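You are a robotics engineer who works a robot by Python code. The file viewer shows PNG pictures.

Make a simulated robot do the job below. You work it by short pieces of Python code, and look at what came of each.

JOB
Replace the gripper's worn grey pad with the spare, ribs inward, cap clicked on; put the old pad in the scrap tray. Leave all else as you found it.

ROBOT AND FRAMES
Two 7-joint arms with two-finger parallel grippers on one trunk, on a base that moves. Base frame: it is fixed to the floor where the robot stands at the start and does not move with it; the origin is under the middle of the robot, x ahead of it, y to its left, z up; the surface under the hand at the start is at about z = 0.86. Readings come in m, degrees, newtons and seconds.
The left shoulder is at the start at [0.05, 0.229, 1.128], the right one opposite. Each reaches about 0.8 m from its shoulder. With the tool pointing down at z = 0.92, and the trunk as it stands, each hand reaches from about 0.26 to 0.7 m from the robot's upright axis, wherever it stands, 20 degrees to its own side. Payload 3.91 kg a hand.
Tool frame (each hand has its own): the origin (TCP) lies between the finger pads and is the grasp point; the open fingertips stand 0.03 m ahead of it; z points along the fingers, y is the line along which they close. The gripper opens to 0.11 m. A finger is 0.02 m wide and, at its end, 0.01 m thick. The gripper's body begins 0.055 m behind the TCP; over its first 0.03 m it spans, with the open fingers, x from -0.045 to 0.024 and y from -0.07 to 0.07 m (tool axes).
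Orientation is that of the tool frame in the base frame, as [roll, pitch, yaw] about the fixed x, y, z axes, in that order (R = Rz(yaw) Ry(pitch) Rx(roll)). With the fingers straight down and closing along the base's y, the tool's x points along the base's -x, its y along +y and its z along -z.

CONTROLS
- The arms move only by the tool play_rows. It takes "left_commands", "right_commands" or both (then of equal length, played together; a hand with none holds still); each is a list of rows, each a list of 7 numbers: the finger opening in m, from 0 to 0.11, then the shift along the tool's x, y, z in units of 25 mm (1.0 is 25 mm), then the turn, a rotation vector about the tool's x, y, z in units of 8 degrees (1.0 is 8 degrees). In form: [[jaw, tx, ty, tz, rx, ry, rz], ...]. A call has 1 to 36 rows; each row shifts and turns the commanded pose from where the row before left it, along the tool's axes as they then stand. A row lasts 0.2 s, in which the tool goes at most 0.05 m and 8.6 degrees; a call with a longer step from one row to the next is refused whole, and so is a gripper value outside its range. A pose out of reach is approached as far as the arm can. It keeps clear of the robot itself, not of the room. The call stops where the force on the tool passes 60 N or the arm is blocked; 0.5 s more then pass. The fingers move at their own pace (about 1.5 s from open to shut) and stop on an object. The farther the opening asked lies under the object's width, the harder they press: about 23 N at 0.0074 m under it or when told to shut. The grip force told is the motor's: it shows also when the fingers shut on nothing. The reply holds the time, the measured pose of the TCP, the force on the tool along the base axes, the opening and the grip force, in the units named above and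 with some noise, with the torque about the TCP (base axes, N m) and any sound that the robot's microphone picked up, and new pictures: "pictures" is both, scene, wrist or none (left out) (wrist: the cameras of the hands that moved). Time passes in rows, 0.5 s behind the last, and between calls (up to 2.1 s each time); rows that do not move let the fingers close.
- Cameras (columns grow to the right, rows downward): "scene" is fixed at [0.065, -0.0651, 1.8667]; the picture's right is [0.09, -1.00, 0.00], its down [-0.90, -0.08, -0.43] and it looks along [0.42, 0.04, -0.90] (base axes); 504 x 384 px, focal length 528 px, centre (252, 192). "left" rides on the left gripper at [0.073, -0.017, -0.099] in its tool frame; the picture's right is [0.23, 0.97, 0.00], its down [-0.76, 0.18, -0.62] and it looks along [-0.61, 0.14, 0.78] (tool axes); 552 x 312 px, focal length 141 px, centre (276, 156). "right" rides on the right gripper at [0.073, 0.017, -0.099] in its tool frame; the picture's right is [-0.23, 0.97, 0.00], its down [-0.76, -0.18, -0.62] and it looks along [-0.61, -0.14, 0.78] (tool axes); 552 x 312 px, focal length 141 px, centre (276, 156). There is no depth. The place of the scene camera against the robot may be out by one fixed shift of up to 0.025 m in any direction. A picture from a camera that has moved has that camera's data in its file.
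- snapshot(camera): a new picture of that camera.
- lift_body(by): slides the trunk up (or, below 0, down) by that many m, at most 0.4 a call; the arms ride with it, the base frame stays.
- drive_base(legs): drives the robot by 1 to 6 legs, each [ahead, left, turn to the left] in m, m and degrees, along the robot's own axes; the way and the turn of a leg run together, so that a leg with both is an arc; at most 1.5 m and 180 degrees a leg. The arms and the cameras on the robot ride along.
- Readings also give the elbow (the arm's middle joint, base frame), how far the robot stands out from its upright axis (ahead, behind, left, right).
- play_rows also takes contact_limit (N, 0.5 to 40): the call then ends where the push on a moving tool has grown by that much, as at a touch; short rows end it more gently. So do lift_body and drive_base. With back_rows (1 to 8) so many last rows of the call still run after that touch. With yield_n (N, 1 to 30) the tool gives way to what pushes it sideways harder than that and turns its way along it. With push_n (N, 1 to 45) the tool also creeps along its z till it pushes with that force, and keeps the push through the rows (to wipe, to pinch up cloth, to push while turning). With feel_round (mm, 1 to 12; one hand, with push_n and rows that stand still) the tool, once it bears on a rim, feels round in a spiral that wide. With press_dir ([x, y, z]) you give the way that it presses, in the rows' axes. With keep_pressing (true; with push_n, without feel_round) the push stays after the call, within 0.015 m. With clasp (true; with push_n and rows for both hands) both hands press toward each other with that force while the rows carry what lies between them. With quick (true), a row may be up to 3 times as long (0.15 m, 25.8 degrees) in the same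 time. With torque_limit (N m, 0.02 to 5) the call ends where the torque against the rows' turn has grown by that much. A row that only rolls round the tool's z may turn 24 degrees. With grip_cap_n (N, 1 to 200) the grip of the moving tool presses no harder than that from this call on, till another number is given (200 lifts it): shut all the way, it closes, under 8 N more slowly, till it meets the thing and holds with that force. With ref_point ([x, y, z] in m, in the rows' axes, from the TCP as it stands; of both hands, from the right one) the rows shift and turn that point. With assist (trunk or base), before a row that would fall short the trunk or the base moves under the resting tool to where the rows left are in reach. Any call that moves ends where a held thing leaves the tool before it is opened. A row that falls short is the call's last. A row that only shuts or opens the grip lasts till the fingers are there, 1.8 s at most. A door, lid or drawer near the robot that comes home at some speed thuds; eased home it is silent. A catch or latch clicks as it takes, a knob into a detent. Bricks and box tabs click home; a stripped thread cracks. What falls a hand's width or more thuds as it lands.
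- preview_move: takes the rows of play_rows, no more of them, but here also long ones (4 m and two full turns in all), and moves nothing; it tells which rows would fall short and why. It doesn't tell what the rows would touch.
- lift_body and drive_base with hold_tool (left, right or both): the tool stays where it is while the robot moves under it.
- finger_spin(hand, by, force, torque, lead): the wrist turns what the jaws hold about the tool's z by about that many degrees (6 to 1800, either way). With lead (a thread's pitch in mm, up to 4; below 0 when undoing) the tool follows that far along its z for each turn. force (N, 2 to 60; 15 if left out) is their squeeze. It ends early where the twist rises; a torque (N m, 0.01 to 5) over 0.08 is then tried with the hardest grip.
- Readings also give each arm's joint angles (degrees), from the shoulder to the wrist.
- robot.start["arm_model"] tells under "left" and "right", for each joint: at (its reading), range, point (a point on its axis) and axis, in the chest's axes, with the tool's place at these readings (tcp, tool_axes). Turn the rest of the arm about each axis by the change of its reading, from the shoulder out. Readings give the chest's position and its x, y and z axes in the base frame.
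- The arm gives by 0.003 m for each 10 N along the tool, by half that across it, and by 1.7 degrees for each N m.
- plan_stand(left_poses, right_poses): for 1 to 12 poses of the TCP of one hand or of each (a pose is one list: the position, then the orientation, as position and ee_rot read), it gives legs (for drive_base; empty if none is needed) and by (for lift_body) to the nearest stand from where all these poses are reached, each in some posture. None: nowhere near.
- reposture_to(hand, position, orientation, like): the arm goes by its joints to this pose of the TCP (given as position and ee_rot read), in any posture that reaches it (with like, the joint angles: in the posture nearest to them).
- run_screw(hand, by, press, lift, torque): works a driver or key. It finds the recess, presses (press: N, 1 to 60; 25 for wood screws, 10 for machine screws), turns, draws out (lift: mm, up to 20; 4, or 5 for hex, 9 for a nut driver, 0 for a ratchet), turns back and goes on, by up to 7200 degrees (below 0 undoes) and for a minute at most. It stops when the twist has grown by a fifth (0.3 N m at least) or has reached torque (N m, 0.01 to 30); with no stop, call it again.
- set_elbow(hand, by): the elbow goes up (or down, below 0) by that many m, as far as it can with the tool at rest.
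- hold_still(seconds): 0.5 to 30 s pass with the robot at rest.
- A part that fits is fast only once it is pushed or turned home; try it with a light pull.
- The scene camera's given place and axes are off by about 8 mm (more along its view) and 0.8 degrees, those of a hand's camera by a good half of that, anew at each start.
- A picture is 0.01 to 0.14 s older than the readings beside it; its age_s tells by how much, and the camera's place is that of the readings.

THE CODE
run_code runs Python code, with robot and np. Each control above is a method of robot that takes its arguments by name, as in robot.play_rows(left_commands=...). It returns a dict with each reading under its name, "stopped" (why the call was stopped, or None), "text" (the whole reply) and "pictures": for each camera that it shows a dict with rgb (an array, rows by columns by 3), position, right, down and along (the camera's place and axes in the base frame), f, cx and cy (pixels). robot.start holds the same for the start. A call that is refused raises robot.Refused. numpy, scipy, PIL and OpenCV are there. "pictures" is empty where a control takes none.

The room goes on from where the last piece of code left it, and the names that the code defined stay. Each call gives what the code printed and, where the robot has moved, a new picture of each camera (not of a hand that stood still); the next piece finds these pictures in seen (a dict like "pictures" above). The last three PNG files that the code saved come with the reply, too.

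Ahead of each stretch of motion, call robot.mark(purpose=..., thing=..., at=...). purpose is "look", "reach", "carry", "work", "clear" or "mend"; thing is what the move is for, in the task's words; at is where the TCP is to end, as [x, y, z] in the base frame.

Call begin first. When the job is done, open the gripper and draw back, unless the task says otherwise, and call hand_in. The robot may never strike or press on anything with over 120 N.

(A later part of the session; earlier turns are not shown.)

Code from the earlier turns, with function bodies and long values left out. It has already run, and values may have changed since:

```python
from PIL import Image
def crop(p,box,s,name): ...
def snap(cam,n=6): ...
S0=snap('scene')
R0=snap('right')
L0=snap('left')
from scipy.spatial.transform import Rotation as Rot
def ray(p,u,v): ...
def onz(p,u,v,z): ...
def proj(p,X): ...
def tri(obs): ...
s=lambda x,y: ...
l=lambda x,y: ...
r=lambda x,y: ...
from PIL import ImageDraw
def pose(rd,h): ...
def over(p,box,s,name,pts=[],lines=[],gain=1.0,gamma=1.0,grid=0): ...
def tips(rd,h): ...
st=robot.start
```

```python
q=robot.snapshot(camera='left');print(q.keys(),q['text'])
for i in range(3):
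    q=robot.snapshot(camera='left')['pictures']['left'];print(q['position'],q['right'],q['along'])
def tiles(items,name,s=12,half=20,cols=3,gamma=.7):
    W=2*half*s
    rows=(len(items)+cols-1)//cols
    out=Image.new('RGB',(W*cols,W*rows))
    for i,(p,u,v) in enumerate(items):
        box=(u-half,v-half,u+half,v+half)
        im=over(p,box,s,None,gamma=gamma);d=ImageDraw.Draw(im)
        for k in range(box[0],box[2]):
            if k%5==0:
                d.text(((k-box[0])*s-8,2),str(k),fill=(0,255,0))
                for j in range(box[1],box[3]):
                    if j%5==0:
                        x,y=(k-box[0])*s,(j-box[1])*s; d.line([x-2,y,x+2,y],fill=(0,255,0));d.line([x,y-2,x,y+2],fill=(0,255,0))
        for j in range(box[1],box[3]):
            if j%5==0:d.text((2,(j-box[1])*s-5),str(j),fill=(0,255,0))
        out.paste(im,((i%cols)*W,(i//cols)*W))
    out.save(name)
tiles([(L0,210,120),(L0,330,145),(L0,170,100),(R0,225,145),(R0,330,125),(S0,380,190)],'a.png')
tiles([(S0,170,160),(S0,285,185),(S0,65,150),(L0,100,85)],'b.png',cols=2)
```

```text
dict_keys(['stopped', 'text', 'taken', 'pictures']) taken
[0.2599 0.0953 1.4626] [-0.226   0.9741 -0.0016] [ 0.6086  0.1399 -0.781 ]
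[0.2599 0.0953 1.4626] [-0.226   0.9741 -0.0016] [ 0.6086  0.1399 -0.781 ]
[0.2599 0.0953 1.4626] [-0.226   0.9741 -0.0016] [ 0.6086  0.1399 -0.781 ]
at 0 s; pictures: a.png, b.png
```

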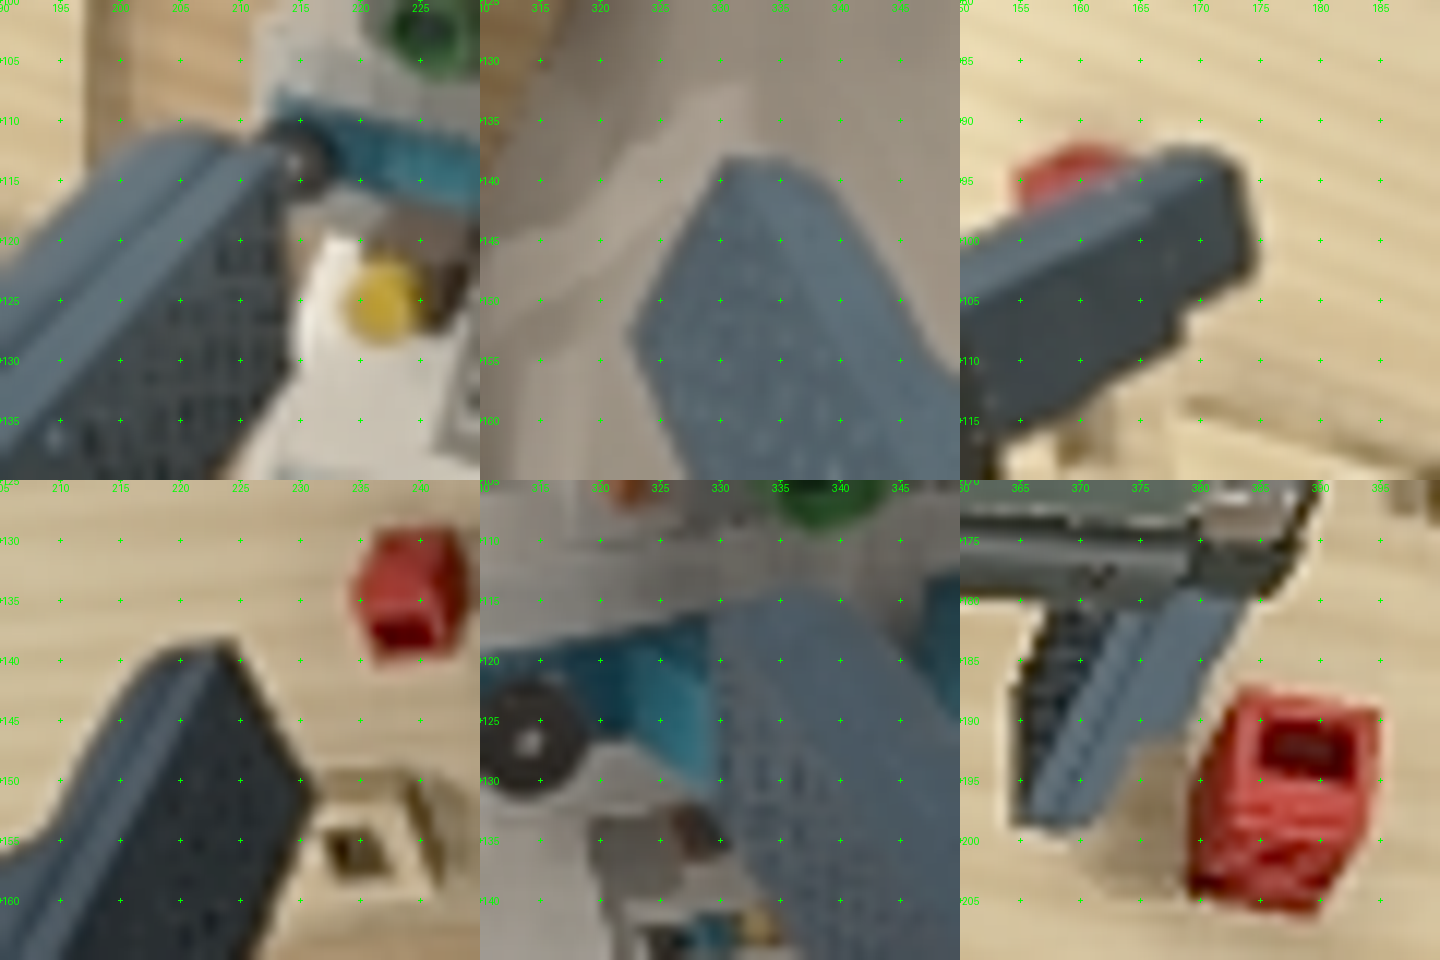

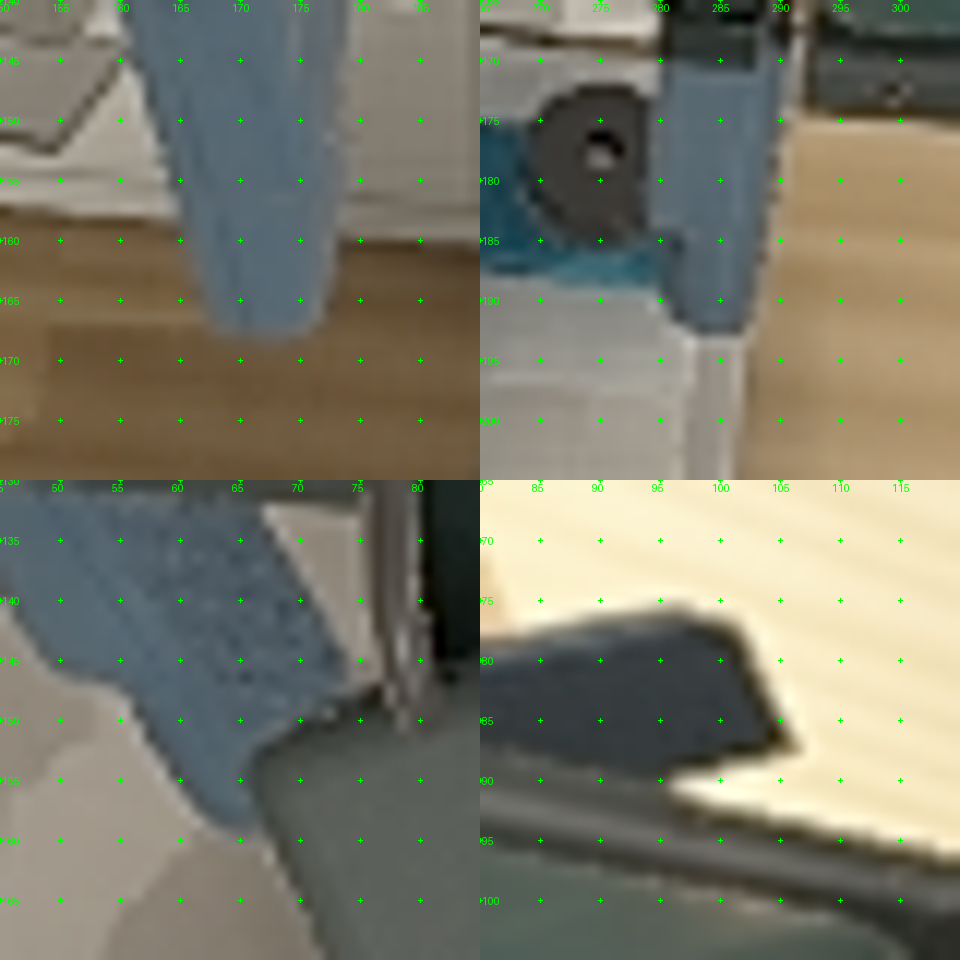

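```python
from scipy.optimize import least_squares
def camR(p):
    M=np.stack([p['right'],p['down'],p['along']],1);U,_,V=np.linalg.svd(M);return U@V
def corr(p,c):
    M=camR(p);q=dict(p);q['position']=p['position']+M@c[:3];M2=M@Rot.from_rotvec(c[3:6]).as_matrix()
    q['right'],q['down'],q['along']=M2.T;return q
for p,n in((S0,'scene'),(L0,'left'),(R0,'right')): p['cam']=n;p['rd']=st
for h,p in(('left',L0),('right',R0)):
    t,R=pose(st,h);print(R.T@(p['position']-t),R.T@camR(p))
def tipw(rd,h,sx,sy):
    t,R=pose(rd,h);return t+R@np.array([.01*sx,sy*rd[h+'_width']/2,.03])
KN=[(L0,213.2,112.3,tipw(st,'left',1,-1),.5),(L0,214.3,131.5,tipw(st,'left',-1,-1),.7),(L0,330.2,138,tipw(st,'left',1,1),.5),(L0,322.2,152.7,tipw(st,'left',-1,1),.5),
(R0,224.2,138,tipw(st,'right',1,-1),.5),(R0,231.5,152,tipw(st,'right',-1,-1),.5),(R0,329.2,115.7,tipw(st,'right',1,1),.5),(R0,329.5,133.5,tipw(st,'right',-1,1),.8),
(S0,167.3,167.8,tipw(st,'left',1,-1),.8),(S0,286.8,193,tipw(st,'right',1,1),.8),(S0,364.2,198.8,tipw(st,'right',1,-1),.8),(S0,364.2,187,tipw(st,'right',-1,-1),1.2),
(L0,101.5,77,tipw(st,'right',1,-1),.8),(L0,106.6,87.5,tipw(st,'right',-1,-1),.8)]
SC=[(L0,'left',[(100+x/5,80+y/5) for x,y in[(198,560),(547,604),(1235,695),(1465,725)]]),(R0,'right',[(140+x/5,90+y/5) for x,y in[(183,598),(371,573),(902,500),(1160,465)]])]
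W={'capR':[(S0,205+832/18,140+296/18),l(284,503)],'capL':[(S0,205+303/18,140+240/18),l(437,538),r(851,374)],'green':[s(692,692),l(325,293),r(697,215)],
'knobL':[s(264,440),l(585,485),r(875,283)],'knobF':[s(369,728),l(533,316),r(830,161)],'knobR':[s(945,520),l(222,393),r(570,333)],
'pFR':[s(1008,1072),l(245,100),r(480,127)],'pFL':[s(126,960),l(708,235),r(853,48)],
'spare':[(S0,360+520/18,170+402/18),(R0,220+298/16,115+362/16)],
'mat1':[(S0,317.5,246.5),r(355,146)]}
CI={'scene':0,'left':1,'right':2}
def BA(verbose=True):
    names=list(W)
    x0=np.r_[np.zeros(18),[.024,-.065,.03,.055],np.concatenate([tri(W[n])[0] for n in names])]
    pri=np.r_[[.015,.015,.022,.012,.012,.012],[.004,.004,.008,.007,.007,.007]*2]
    def res(x):
        C=lambda p:corr(p,x[6*CI[p['cam']]:][:6])
        o=[x[:18]/pri]
        for p,u,v,X,sg in KN:o.append((proj(C(p),X)-[u,v])/sg)
        a,b,y1,y2=x[18:22]
        for p,h,uv in SC:
            t,R=pose(p['rd'],h)
            for y,w in zip((-y2,-y1,y1,y2),uv):o.append((proj(C(p),t+R@[a,y,b])-w)/1.5)
        for i,n in enumerate(names):
            for p,u,v in W[n]:o.append((proj(C(p),x[22+3*i:25+3*i])-[u,v])/.5)
        return np.concatenate(o)
    z=least_squares(res,x0,loss='soft_l1',x_scale=.01)
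    sd=np.sqrt(np.diag(np.linalg.inv(z.jac.T@z.jac)))
    global CC,WP
    CC={k:z.x[6*i:6*i+6] for k,i in CI.items()};WP={n:z.x[22+3*i:25+3*i] for i,n in enumerate(names)}
    print(CC,z.x[18:22],'rms',np.sqrt(np.mean(z.fun**2)))
    for i,n in enumerate(names):print(n,WP[n],sd[22+3*i:25+3*i])
    if verbose:print(z.fun.round(1))
BA()
cal=lambda p:corr(p,CC[p['cam']])
```

```text
[ 0.0739 -0.018  -0.0986] [[ 0.226  -0.7595 -0.61  ]
 [ 0.9741  0.1764  0.1413]
 [ 0.0003 -0.6261  0.7797]]
[ 0.0737  0.0174 -0.1007] [[-0.2268 -0.763  -0.6054]
 [ 0.9739 -0.1784 -0.14  ]
 [-0.0012 -0.6213  0.7835]]
{'scene': array([-0.0056,  0.0065,  0.0018, -0.0085,  0.0023, -0.0024]), 'left': array([ 0.0034,  0.0001,  0.0122,  0.0056,  0.002 , -0.0019]), 'right': array([ 0.0003, -0.0014, -0.0003, -0.0077, -0.0046, -0.001 ])} [ 0.0226 -0.062   0.0252  0.0458] rms 0.4635941995904244
capR [ 0.503  -0.0219  1.0448] [0.0034 0.0011 0.0057]
capL [0.5054 0.0307 1.0432] [0.0021 0.0011 0.0029]
green [ 0.4413 -0.0197  1.0044] [0.002  0.0009 0.0034]
knobL [0.5079 0.0771 0.9709] [0.0026 0.0014 0.0039]
knobF [0.4444 0.0476 0.9695] [0.0021 0.0012 0.0036]
knobR [ 0.5026 -0.0674  0.9692] [0.0029 0.0011 0.005 ]
pFR [ 0.4218 -0.0915  0.86  ] [0.0028 0.0014 0.007 ]
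pFL [0.4303 0.1083 0.8591] [0.0028 0.0018 0.0052]
spare [ 0.5228 -0.2967  0.9048] [0.0064 0.0041 0.0126]
mat1 [ 0.4237 -0.1663  0.8261] [0.0057 0.0023 0.0171]
[-0.4  0.4  0.1 -0.7  0.2 -0.2  0.8  0.   1.5  0.8  0.3 -0.3  0.1 -0.4
 -0.  -1.1 -0.7 -0.1  0.8 -0.5  0.2  0.8  0.3 -1.5 -1.1  0.8 -0.3 -0.2
  0.7  0.6  0.3 -0.3 -0.3 -0.2 -0.5 -0.3  1.5 -0.2 -0.1  0.3 -0.1 -0.4
 -0.5 -0.6 -0.   0.9 -0.   0.2 -0.2  0.3 -0.2 -0.1  0.  -0.2 -0.   0.1
 -0.2 -0.  -0.1 -0.1 -0.1 -0.2  0.   0.2 -0.   0.4 -0.2  0.2 -0.3  0.4
 -0.1  0.   0.1  1.5 -0.1  0.5  0.2  0.7  0.2 -0.1  0.3 -0.1  0.1 -0.1
 -0.2 -0.1 -0.1 -0.2 -0.1  0.   0.4  0.1  0.3 -0.1  0.3  0.1 -0.1 -0.8
  0.4 -0.4 -0.5 -0.5  0.1 -0.   0.3 -0.6  0.1  0.3 -0.  -0.1 -0.1 -0.1
 -0.4 -0.  -0.6  0.1]
at 0 s; pictures: none, as the robot has not moved
```

```python
from scipy.interpolate import PchipInterpolator
def Rd(yaw): return Rot.from_euler('xyz',[180,0,yaw],degrees=True).as_matrix()
CMD={'left':[np.array([.3335,.1133,1.3637]),Rd(180),.11],'right':[np.array([.392,-.141,1.197]),Rd(180),.11]}
def path(h,wps,n,start=None):
    # wps: list of (pos,R,jaw); smooth, eased
    pts=[start or CMD[h]]+[[np.array(p,float),R,j] for p,R,j in wps]
    R0_=pts[0][1]
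    V=np.array([np.r_[p,Rot.from_matrix(R@R0_.T).as_rotvec(),j] for p,R,j in pts])
    d=np.r_[0,np.cumsum([max(np.linalg.norm(a[:3]-b[:3]),.2*np.linalg.norm(a[3:6]-b[3:6]),1e-5) for a,b in zip(V[1:],V[:-1])])]
    f=PchipInterpolator(d,V)
    t=(np.arange(n)+.5)/n; v=np.minimum(1,np.minimum(t,1-t)/.25); ss=np.cumsum(v)/v.sum()*d[-1]
    rows=[];p,R=pts[0][0],R0_
    for q in f(np.minimum(ss,d[-1])):
        R2=Rot.from_rotvec(q[3:6]).as_matrix()@R0_
        rows.append([float(np.clip(q[6],0,.11))]+list(R.T@(q[:3]-p)/.025)+list(np.degrees(Rot.from_matrix(R.T@R2).as_rotvec())/8))
        p,R=q[:3],R2
    return [[float(x) for x in r_] for r_ in rows],pts[-1]
def show(rd,hs=('left','right')):
    print('t',rd['time'],'stopped',rd['stopped'],[l_ for l_ in rd['text'].split('\n') if not l_.startswith(('left_','right_','time','trunk','robot x','stands','chest'))])
    for h in hs:print(h,rd[h+'_position'],rd[h+'_ee_rot'],'cmd',CMD[h][0],'F',rd[h+'_force'],'T',rd[h+'_wrist_torque'],'w',rd[h+'_width'],rd[h+'_gripper_force'])
def go(n,left=None,right=None,still=0,prev=False,**kw):
    global last
    a={};ends={}
    for h,w in(('left',left),('right',right)):
        if w:
            rows,ends[h]=path(h,w,n);a[h+'_commands']=rows+[[rows[-1][0]]+[0.]*6]*still
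    if prev: print(robot.preview_move(**a)['text']);return
    last=robot.play_rows(**a,**kw)
    for h in ends:
        CMD[h]=list(ends[h])
        if last['stopped']: CMD[h][0]=np.array(last[h+'_position'])
    show(last,list(ends));return last
def sn(cam,n=4):
    p=snap(cam,n);p['cam']=cam;p['rd']=last;return p
print('sheet top right',tri([(cal(S0),90+1275/6,170/6),(cal(L0),190+95/9,70+950/9)]))
print('sheet top left',tri([(cal(R0),200+1520/5,60+755/5),(cal(L0),190+1025/9,70+1150/9)]))
YL=177.7;YR=87.7
go(16,left=[([.495,-.018,1.17],Rd(YL),.05),([.503,-.022,1.10],Rd(YL),.042)],right=[([.47,-.25,1.12],Rd(YR),.05)],prev=True)
print(robot.plan_stand(right_poses=[[.503,-.02,1.04,180,0,YR],[.44,.18,.92,180,0,120],[.523,-.297,.9,180,0,180]],left_poses=[[.503,-.022,1.06,180,0,YL]])['text'])
```

```text
sheet top right (array([ 0.7772, -0.1049,  1.0465]), [array([3.1, 9.1]), array([1.1, 4.2])])
sheet top left (array([0.7193, 0.3163, 1.1182]), [array([ 0.8, -4.3]), array([-1.2,  2.2])])
every row is in reach
legs: []
by: 0.1
at 0 s; pictures: scene
```

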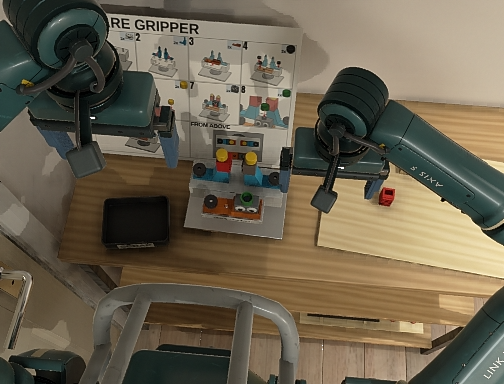

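```python
for ps in [[.503,-.02,1.04,180,0,YR],[.44,.18,.92,180,0,120],[.44,.18,.92,180,0,180],[.44,.18,.92,180,0,90],[.523,-.297,.9,180,0,180],[.503,-.02,1.12,180,0,YR]]:
    print(ps,robot.plan_stand(right_poses=[ps])['text'].replace('\n',' '))
print(robot.plan_stand(left_poses=[[.503,-.022,1.06,180,0,YL]])['text'])
go(36,right=[([.47,-.25,1.12],Rd(YR),.05),([.503,-.02,1.12],Rd(YR),.05),([.503,-.02,1.04],Rd(YR),.05),([.503,-.02,1.12],Rd(YR),.05),([.44,.18,1.10],Rd(YR),.05),([.44,.18,.91],Rd(YR),.05)],left=[([.35,.40,1.2],Rd(YL),.05)],prev=True)
```

```text
[0.503, -0.02, 1.04, 180, 0, 87.7] legs: [[0.0, 0.0, 15.0]] by: 0.0
[0.44, 0.18, 0.92, 180, 0, 120] legs: [[0.0, 0.0, 30.0]] by: 0.0
[0.44, 0.18, 0.92, 180, 0, 180] legs: [[0.0, 0.0, 30.0]] by: 0.0
[0.44, 0.18, 0.92, 180, 0, 90] legs: [[0.0, 0.0, 30.0]] by: 0.0
[0.523, -0.297, 0.9, 180, 0, 180] legs: [] by: 0.0
[0.503, -0.02, 1.12, 180, 0, 87.7] legs: [[0.0, 0.0, 15.0]] by: 0.0
legs: [[0.0, 0.0, -15.0]]
by: 0.0
right hand would fall short: row 27 (row 27: the arm would meet the robot's body; short by 0.019 m and 0.0 degrees; another posture of the arm reaches the last pose; with assist the robot looks for a place from which the rows are in reach)
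at 0 s; pictures: scene
```

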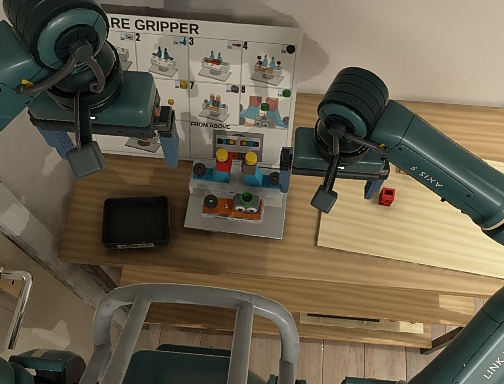

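```python
def pv(lw,rw):
    a,_=path('left',lw,6);a+=[[.05]+[0.]*6]*30
    b,_=path('right',rw,36)
    print(robot.preview_move(left_commands=a,right_commands=b)['text'])
for lp in([.42,.42,1.2],[.45,.38,1.15],[.35,.45,1.15]):
  for yw in(YR,130,180):
    print(lp,yw,end=' ')
    pv([(lp,Rd(YL),.05)],[([.47,-.25,1.12],Rd(YR),.05),([.503,-.02,1.12],Rd(YR),.05),([.503,-.02,1.04],Rd(YR),.05),([.503,-.02,1.12],Rd(YR),.05),([.455,.19,1.10],Rd(yw),.05),([.455,.19,.91],Rd(yw),.05)])
print('tray',[onz(cal(S0),u,v,0.885) for u,v in [(104,198),(170,195),(169,241),(102,244)]])
```

```text
[0.42, 0.42, 1.2] 87.7 right hand would fall short: row 26, 27, 28, 29, 30, 31, 32, 33, 34, 35, 36 (row 26: the arm would meet the robot's body; short by 0.019 m and 0.0 degrees; no clear posture reaches the last pose from here; it does with the base 0.1 m ahead and 0.0 to the left; it does with the tool turned by [15.0, -1.0, 0.0] degrees about the base axes; with assist the robot looks for a place from which the rows are in reach)
[0.42, 0.42, 1.2] 130 right hand would fall short: row 26, 27, 28, 29, 30, 31, 32, 33, 34, 35, 36 (row 26: the arm would meet the robot's body; short by 0.016 m and 3.0 degrees; no clear posture reaches the last pose from here; it does with the base 0.1 m ahead and 0.0 to the left; it does with the tool turned by [15.0, -1.0, 0.0] degrees about the base axes; with assist the robot looks for a place from which the rows are in reach)
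[0.42, 0.42, 1.2] 180 right hand would fall short: row 26, 27, 28, 29, 30, 31, 32, 33, 34, 35, 36 (row 26: joint 2 at its end (1 is at the shoulder); short by 0.009 m and 4.0 degrees; no clear posture reaches the last pose from here; it does with the base 0.1 m ahead and 0.0 to the left; it does with the tool turned by [15.0, 0.0, 0.0] degrees about the base axes; with assist the robot looks for a place from which the rows are in reach)
[0.45, 0.38, 1.15] 87.7 right hand would fall short: row 26, 27, 28, 29, 30, 31, 32, 33, 34, 35, 36 (row 26: the arm would meet the robot's body; short by 0.019 m and 0.0 degrees; no clear posture reaches the last pose from here; it does with the base 0.1 m ahead and 0.0 to the left; it does with the tool turned by [15.0, -1.0, 0.0] degrees about the base axes; with assist the robot looks for a place from which the rows are in reach)
[0.45, 0.38, 1.15] 130 right hand would fall short: row 26, 27, 28, 29, 30, 31, 32, 33, 34, 35, 36 (row 26: the arm would meet the robot's body; short by 0.016 m and 3.0 degrees; no clear posture reaches the last pose from here; it does with the base 0.1 m ahead and 0.0 to the left; it does with the tool turned by [15.0, -1.0, 0.0] degrees about the base axes; with assist the robot looks for a place from which the rows are in reach)
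[0.45, 0.38, 1.15] 180 right hand would fall short: row 26, 27, 28, 29, 30, 31, 32, 33, 34, 35, 36 (row 26: joint 2 at its end (1 is at the shoulder); short by 0.009 m and 4.0 degrees; no clear posture reaches the last pose from here; it does with the base 0.1 m ahead and 0.0 to the left; it does with the tool turned by [15.0, 0.0, 0.0] degrees about the base axes; with assist the robot looks for a place from which the rows are in reach)
[0.35, 0.45, 1.15] 87.7 right hand would fall short: row 26, 27, 28, 29, 30, 31, 32, 33, 34, 35, 36 (row 26: the arm would meet the robot's body; short by 0.019 m and 0.0 degrees; no clear posture reaches the last pose from here; it does with the base 0.1 m ahead and 0.0 to the left; it does with the tool turned by [15.0, -1.0, 0.0] degrees about the base axes; with assist the robot looks for a place from which the rows are in reach)
[0.35, 0.45, 1.15] 130 right hand would fall short: row 26, 27, 28, 29, 30, 31, 32, 33, 34, 35, 36 (row 26: the arm would meet the robot's body; short by 0.016 m and 3.0 degrees; no clear posture reaches the last pose from here; it does with the base 0.1 m ahead and 0.0 to the left; it does with the tool turned by [15.0, -1.0, 0.0] degrees about the base axes; with assist the robot looks for a place from which the rows are in reach)
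[0.35, 0.45, 1.15] 180 right hand would fall short: row 26, 27, 28, 29, 30, 31, 32, 33, 34, 35, 36 (row 26: joint 2 at its end (1 is at the shoulder); short by 0.009 m and 4.0 degrees; no clear posture reaches the last pose from here; it does with the base 0.1 m ahead and 0.0 to the left; it does with the tool turned by [15.0, 0.0, 0.0] degrees about the base axes; with assist the robot looks for a place from which the rows are in reach)
tray [array([0.4678, 0.2743, 0.885 ]), array([0.4864, 0.1422, 0.885 ]), array([0.3884, 0.129 , 0.885 ]), array([0.3707, 0.2581, 0.885 ])]
at 0 s; pictures: scene
```

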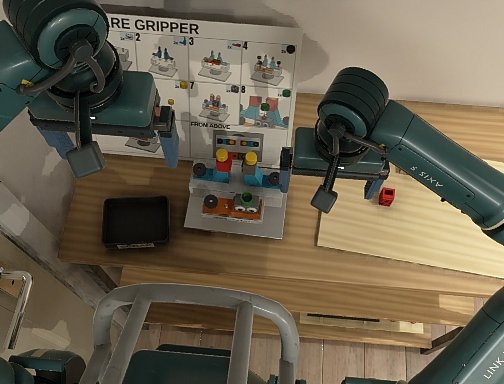

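```python
def Rx(a):return Rot.from_euler('x',a,degrees=True).as_matrix()
for xe,ye in((.43,.185),(.45,.185),(.43,.2)):
  for tl in(15,20,25,30):
    print(xe,ye,tl,end=' ')
    pv([([.42,.42,1.2],Rd(YL),.05)],[([.47,-.25,1.12],Rd(YR),.05),([.503,-.02,1.12],Rd(YR),.05),([.503,-.02,1.04],Rd(YR),.05),([.503,-.02,1.12],Rd(YR),.05),([.47,.13,1.10],Rx(tl)@Rd(YR),.05),([xe,ye,1.0],Rx(tl)@Rd(YR),.05),([xe,ye,.905],Rx(tl)@Rd(YR),.05)])
```

```text
0.43 0.185 15 every row is in reach
0.43 0.185 20 every row is in reach
0.43 0.185 25 every row is in reach
0.43 0.185 30 every row is in reach
0.45 0.185 15 every row is in reach
0.45 0.185 20 every row is in reach
0.45 0.185 25 every row is in reach
0.45 0.185 30 every row is in reach
0.43 0.2 15 every row is in reach
0.43 0.2 20 every row is in reach
0.43 0.2 25 every row is in reach
0.43 0.2 30 every row is in reach
at 0 s; pictures: scene
```

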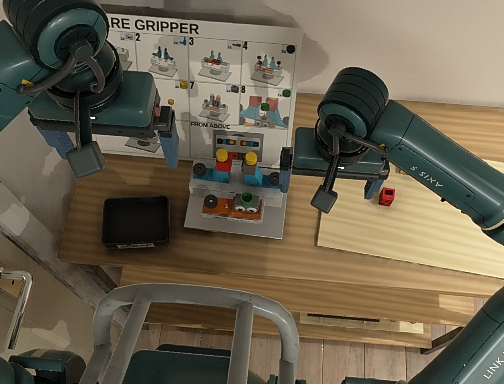

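```python
robot.mark(purpose='reach',thing='cap',at=[.503,-.022,1.063])
go(16,left=[([.49,-.014,1.17],Rd(YL),.05),([.503,-.022,1.095],Rd(YL),.040)],right=[([.46,-.23,1.13],Rd(170),.05)])
S1=sn('scene');L1=sn('left');R1=sn('right')
over(cal(L1),(200,40,380,190),8,'a.png',pts=list(WP.values()),lines=tips(last,'left'),gamma=.8)
over(cal(R1),(330,20,530,170),7,'b.png',pts=list(WP.values()),lines=tips(last,'left'),gamma=.8)
over(cal(S1),(60,0,460,260),3.6,'c.png',pts=list(WP.values()),lines=tips(last,'left')+tips(last,'right'),gamma=.8)
```

```text
t 3.6 stopped None ["left joints allow a turn about the tool's z of: [50.0, -310.0]", "right joints allow a turn about the tool's z of: [310.0, -50.0]"]
left [0.5014, -0.022, 1.0948] [179.7, 0.1, 177.5] cmd [ 0.503 -0.022  1.095] F [-0.2, 0.5, 0.1] T [0.02, 0.01, -0.02] w 0.0407 0.1
right [0.4607, -0.2311, 1.1306] [179.9, 0.0, 170.2] cmd [ 0.46 -0.23  1.13] F [0.1, 0.4, 0.1] T [-0.03, 0.01, 0.03] w 0.0496 0.1
at 4 s; pictures: scene, right, left, a.png, b.png, c.png
```

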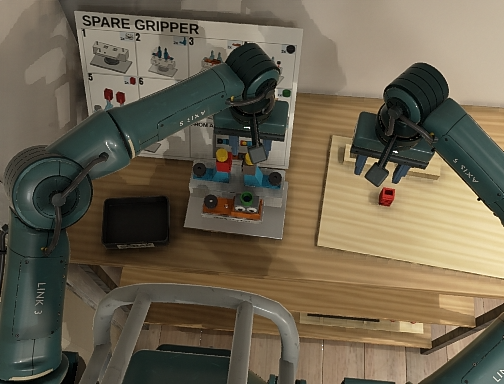

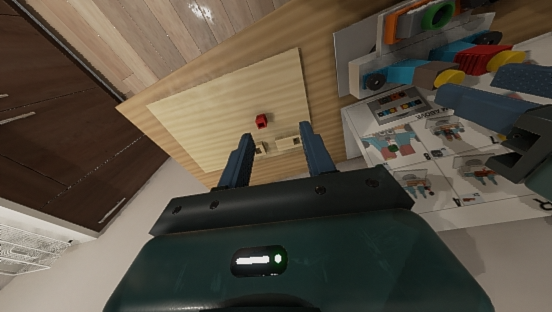

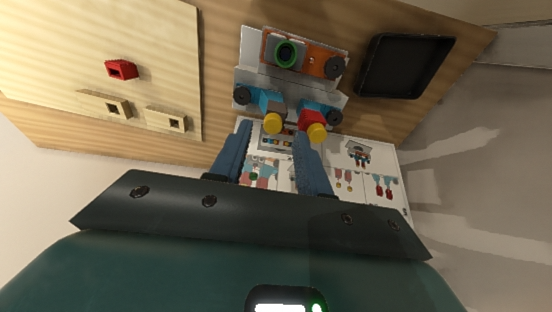

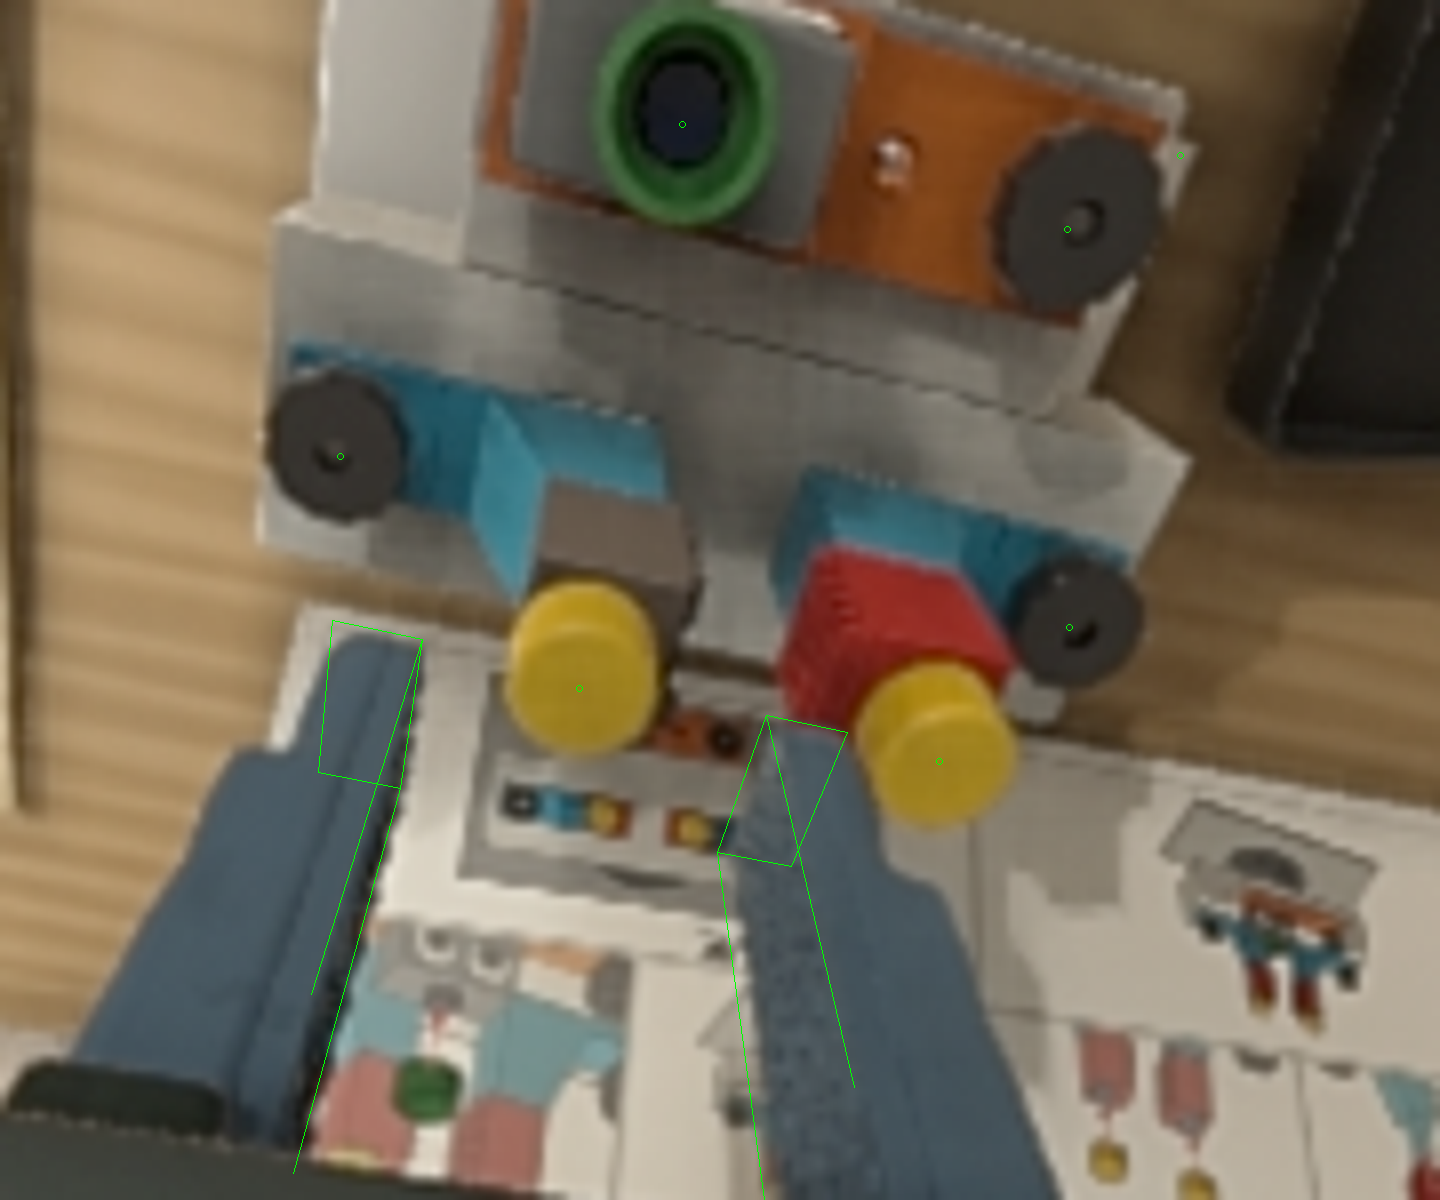

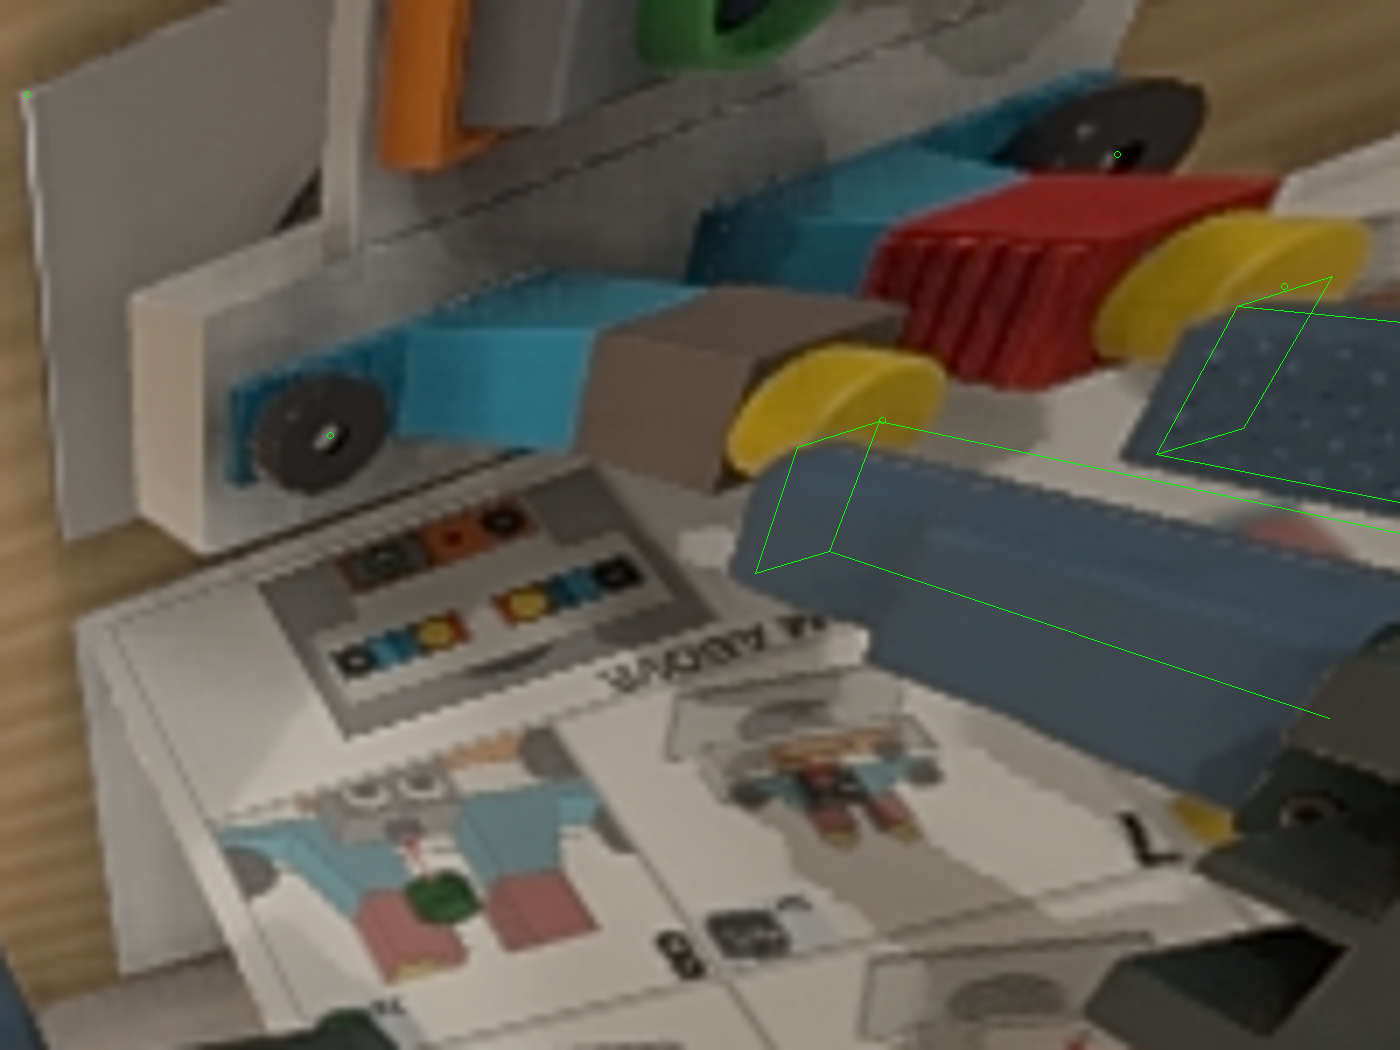

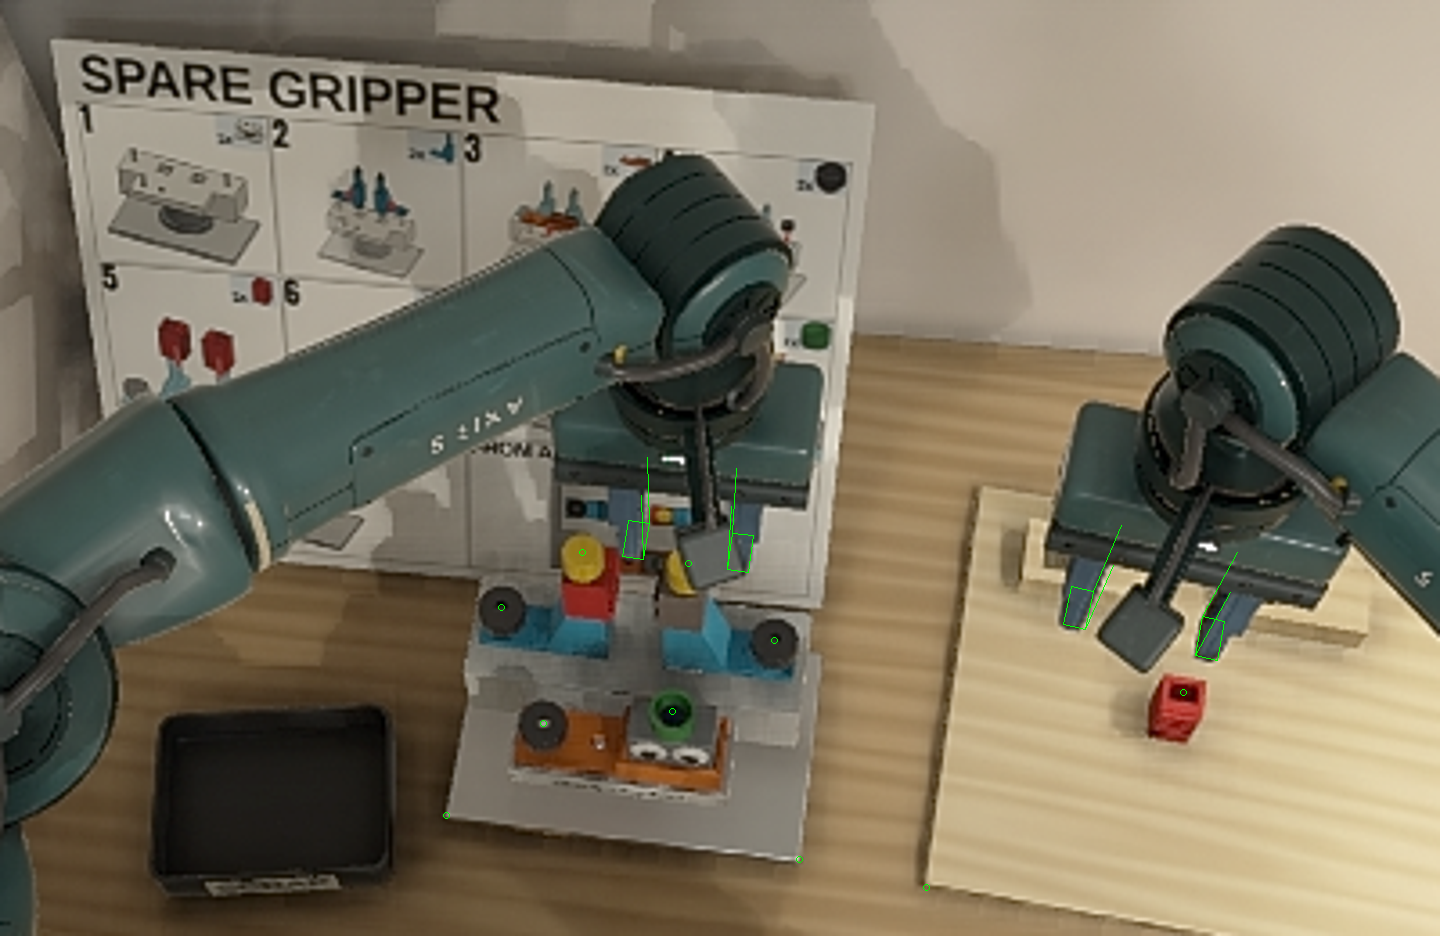

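```python
tiles([(L1,120,70),(R1,262,122),(S1,387,197),(L1,255,125),(L1,295,135),(R1,495,80)],'a.png',s=16,half=15)
tiles([(R1,252,138),(R1,302,128),(L1,243,30),(L1,175,122),(R1,292,142),(L1,112,107)],'b.png',s=16,half=15)
over(S1,(75,15,215,135),10,'c.png',gamma=.8)
```

```text
at 4 s; pictures: a.png, b.png, c.png
```

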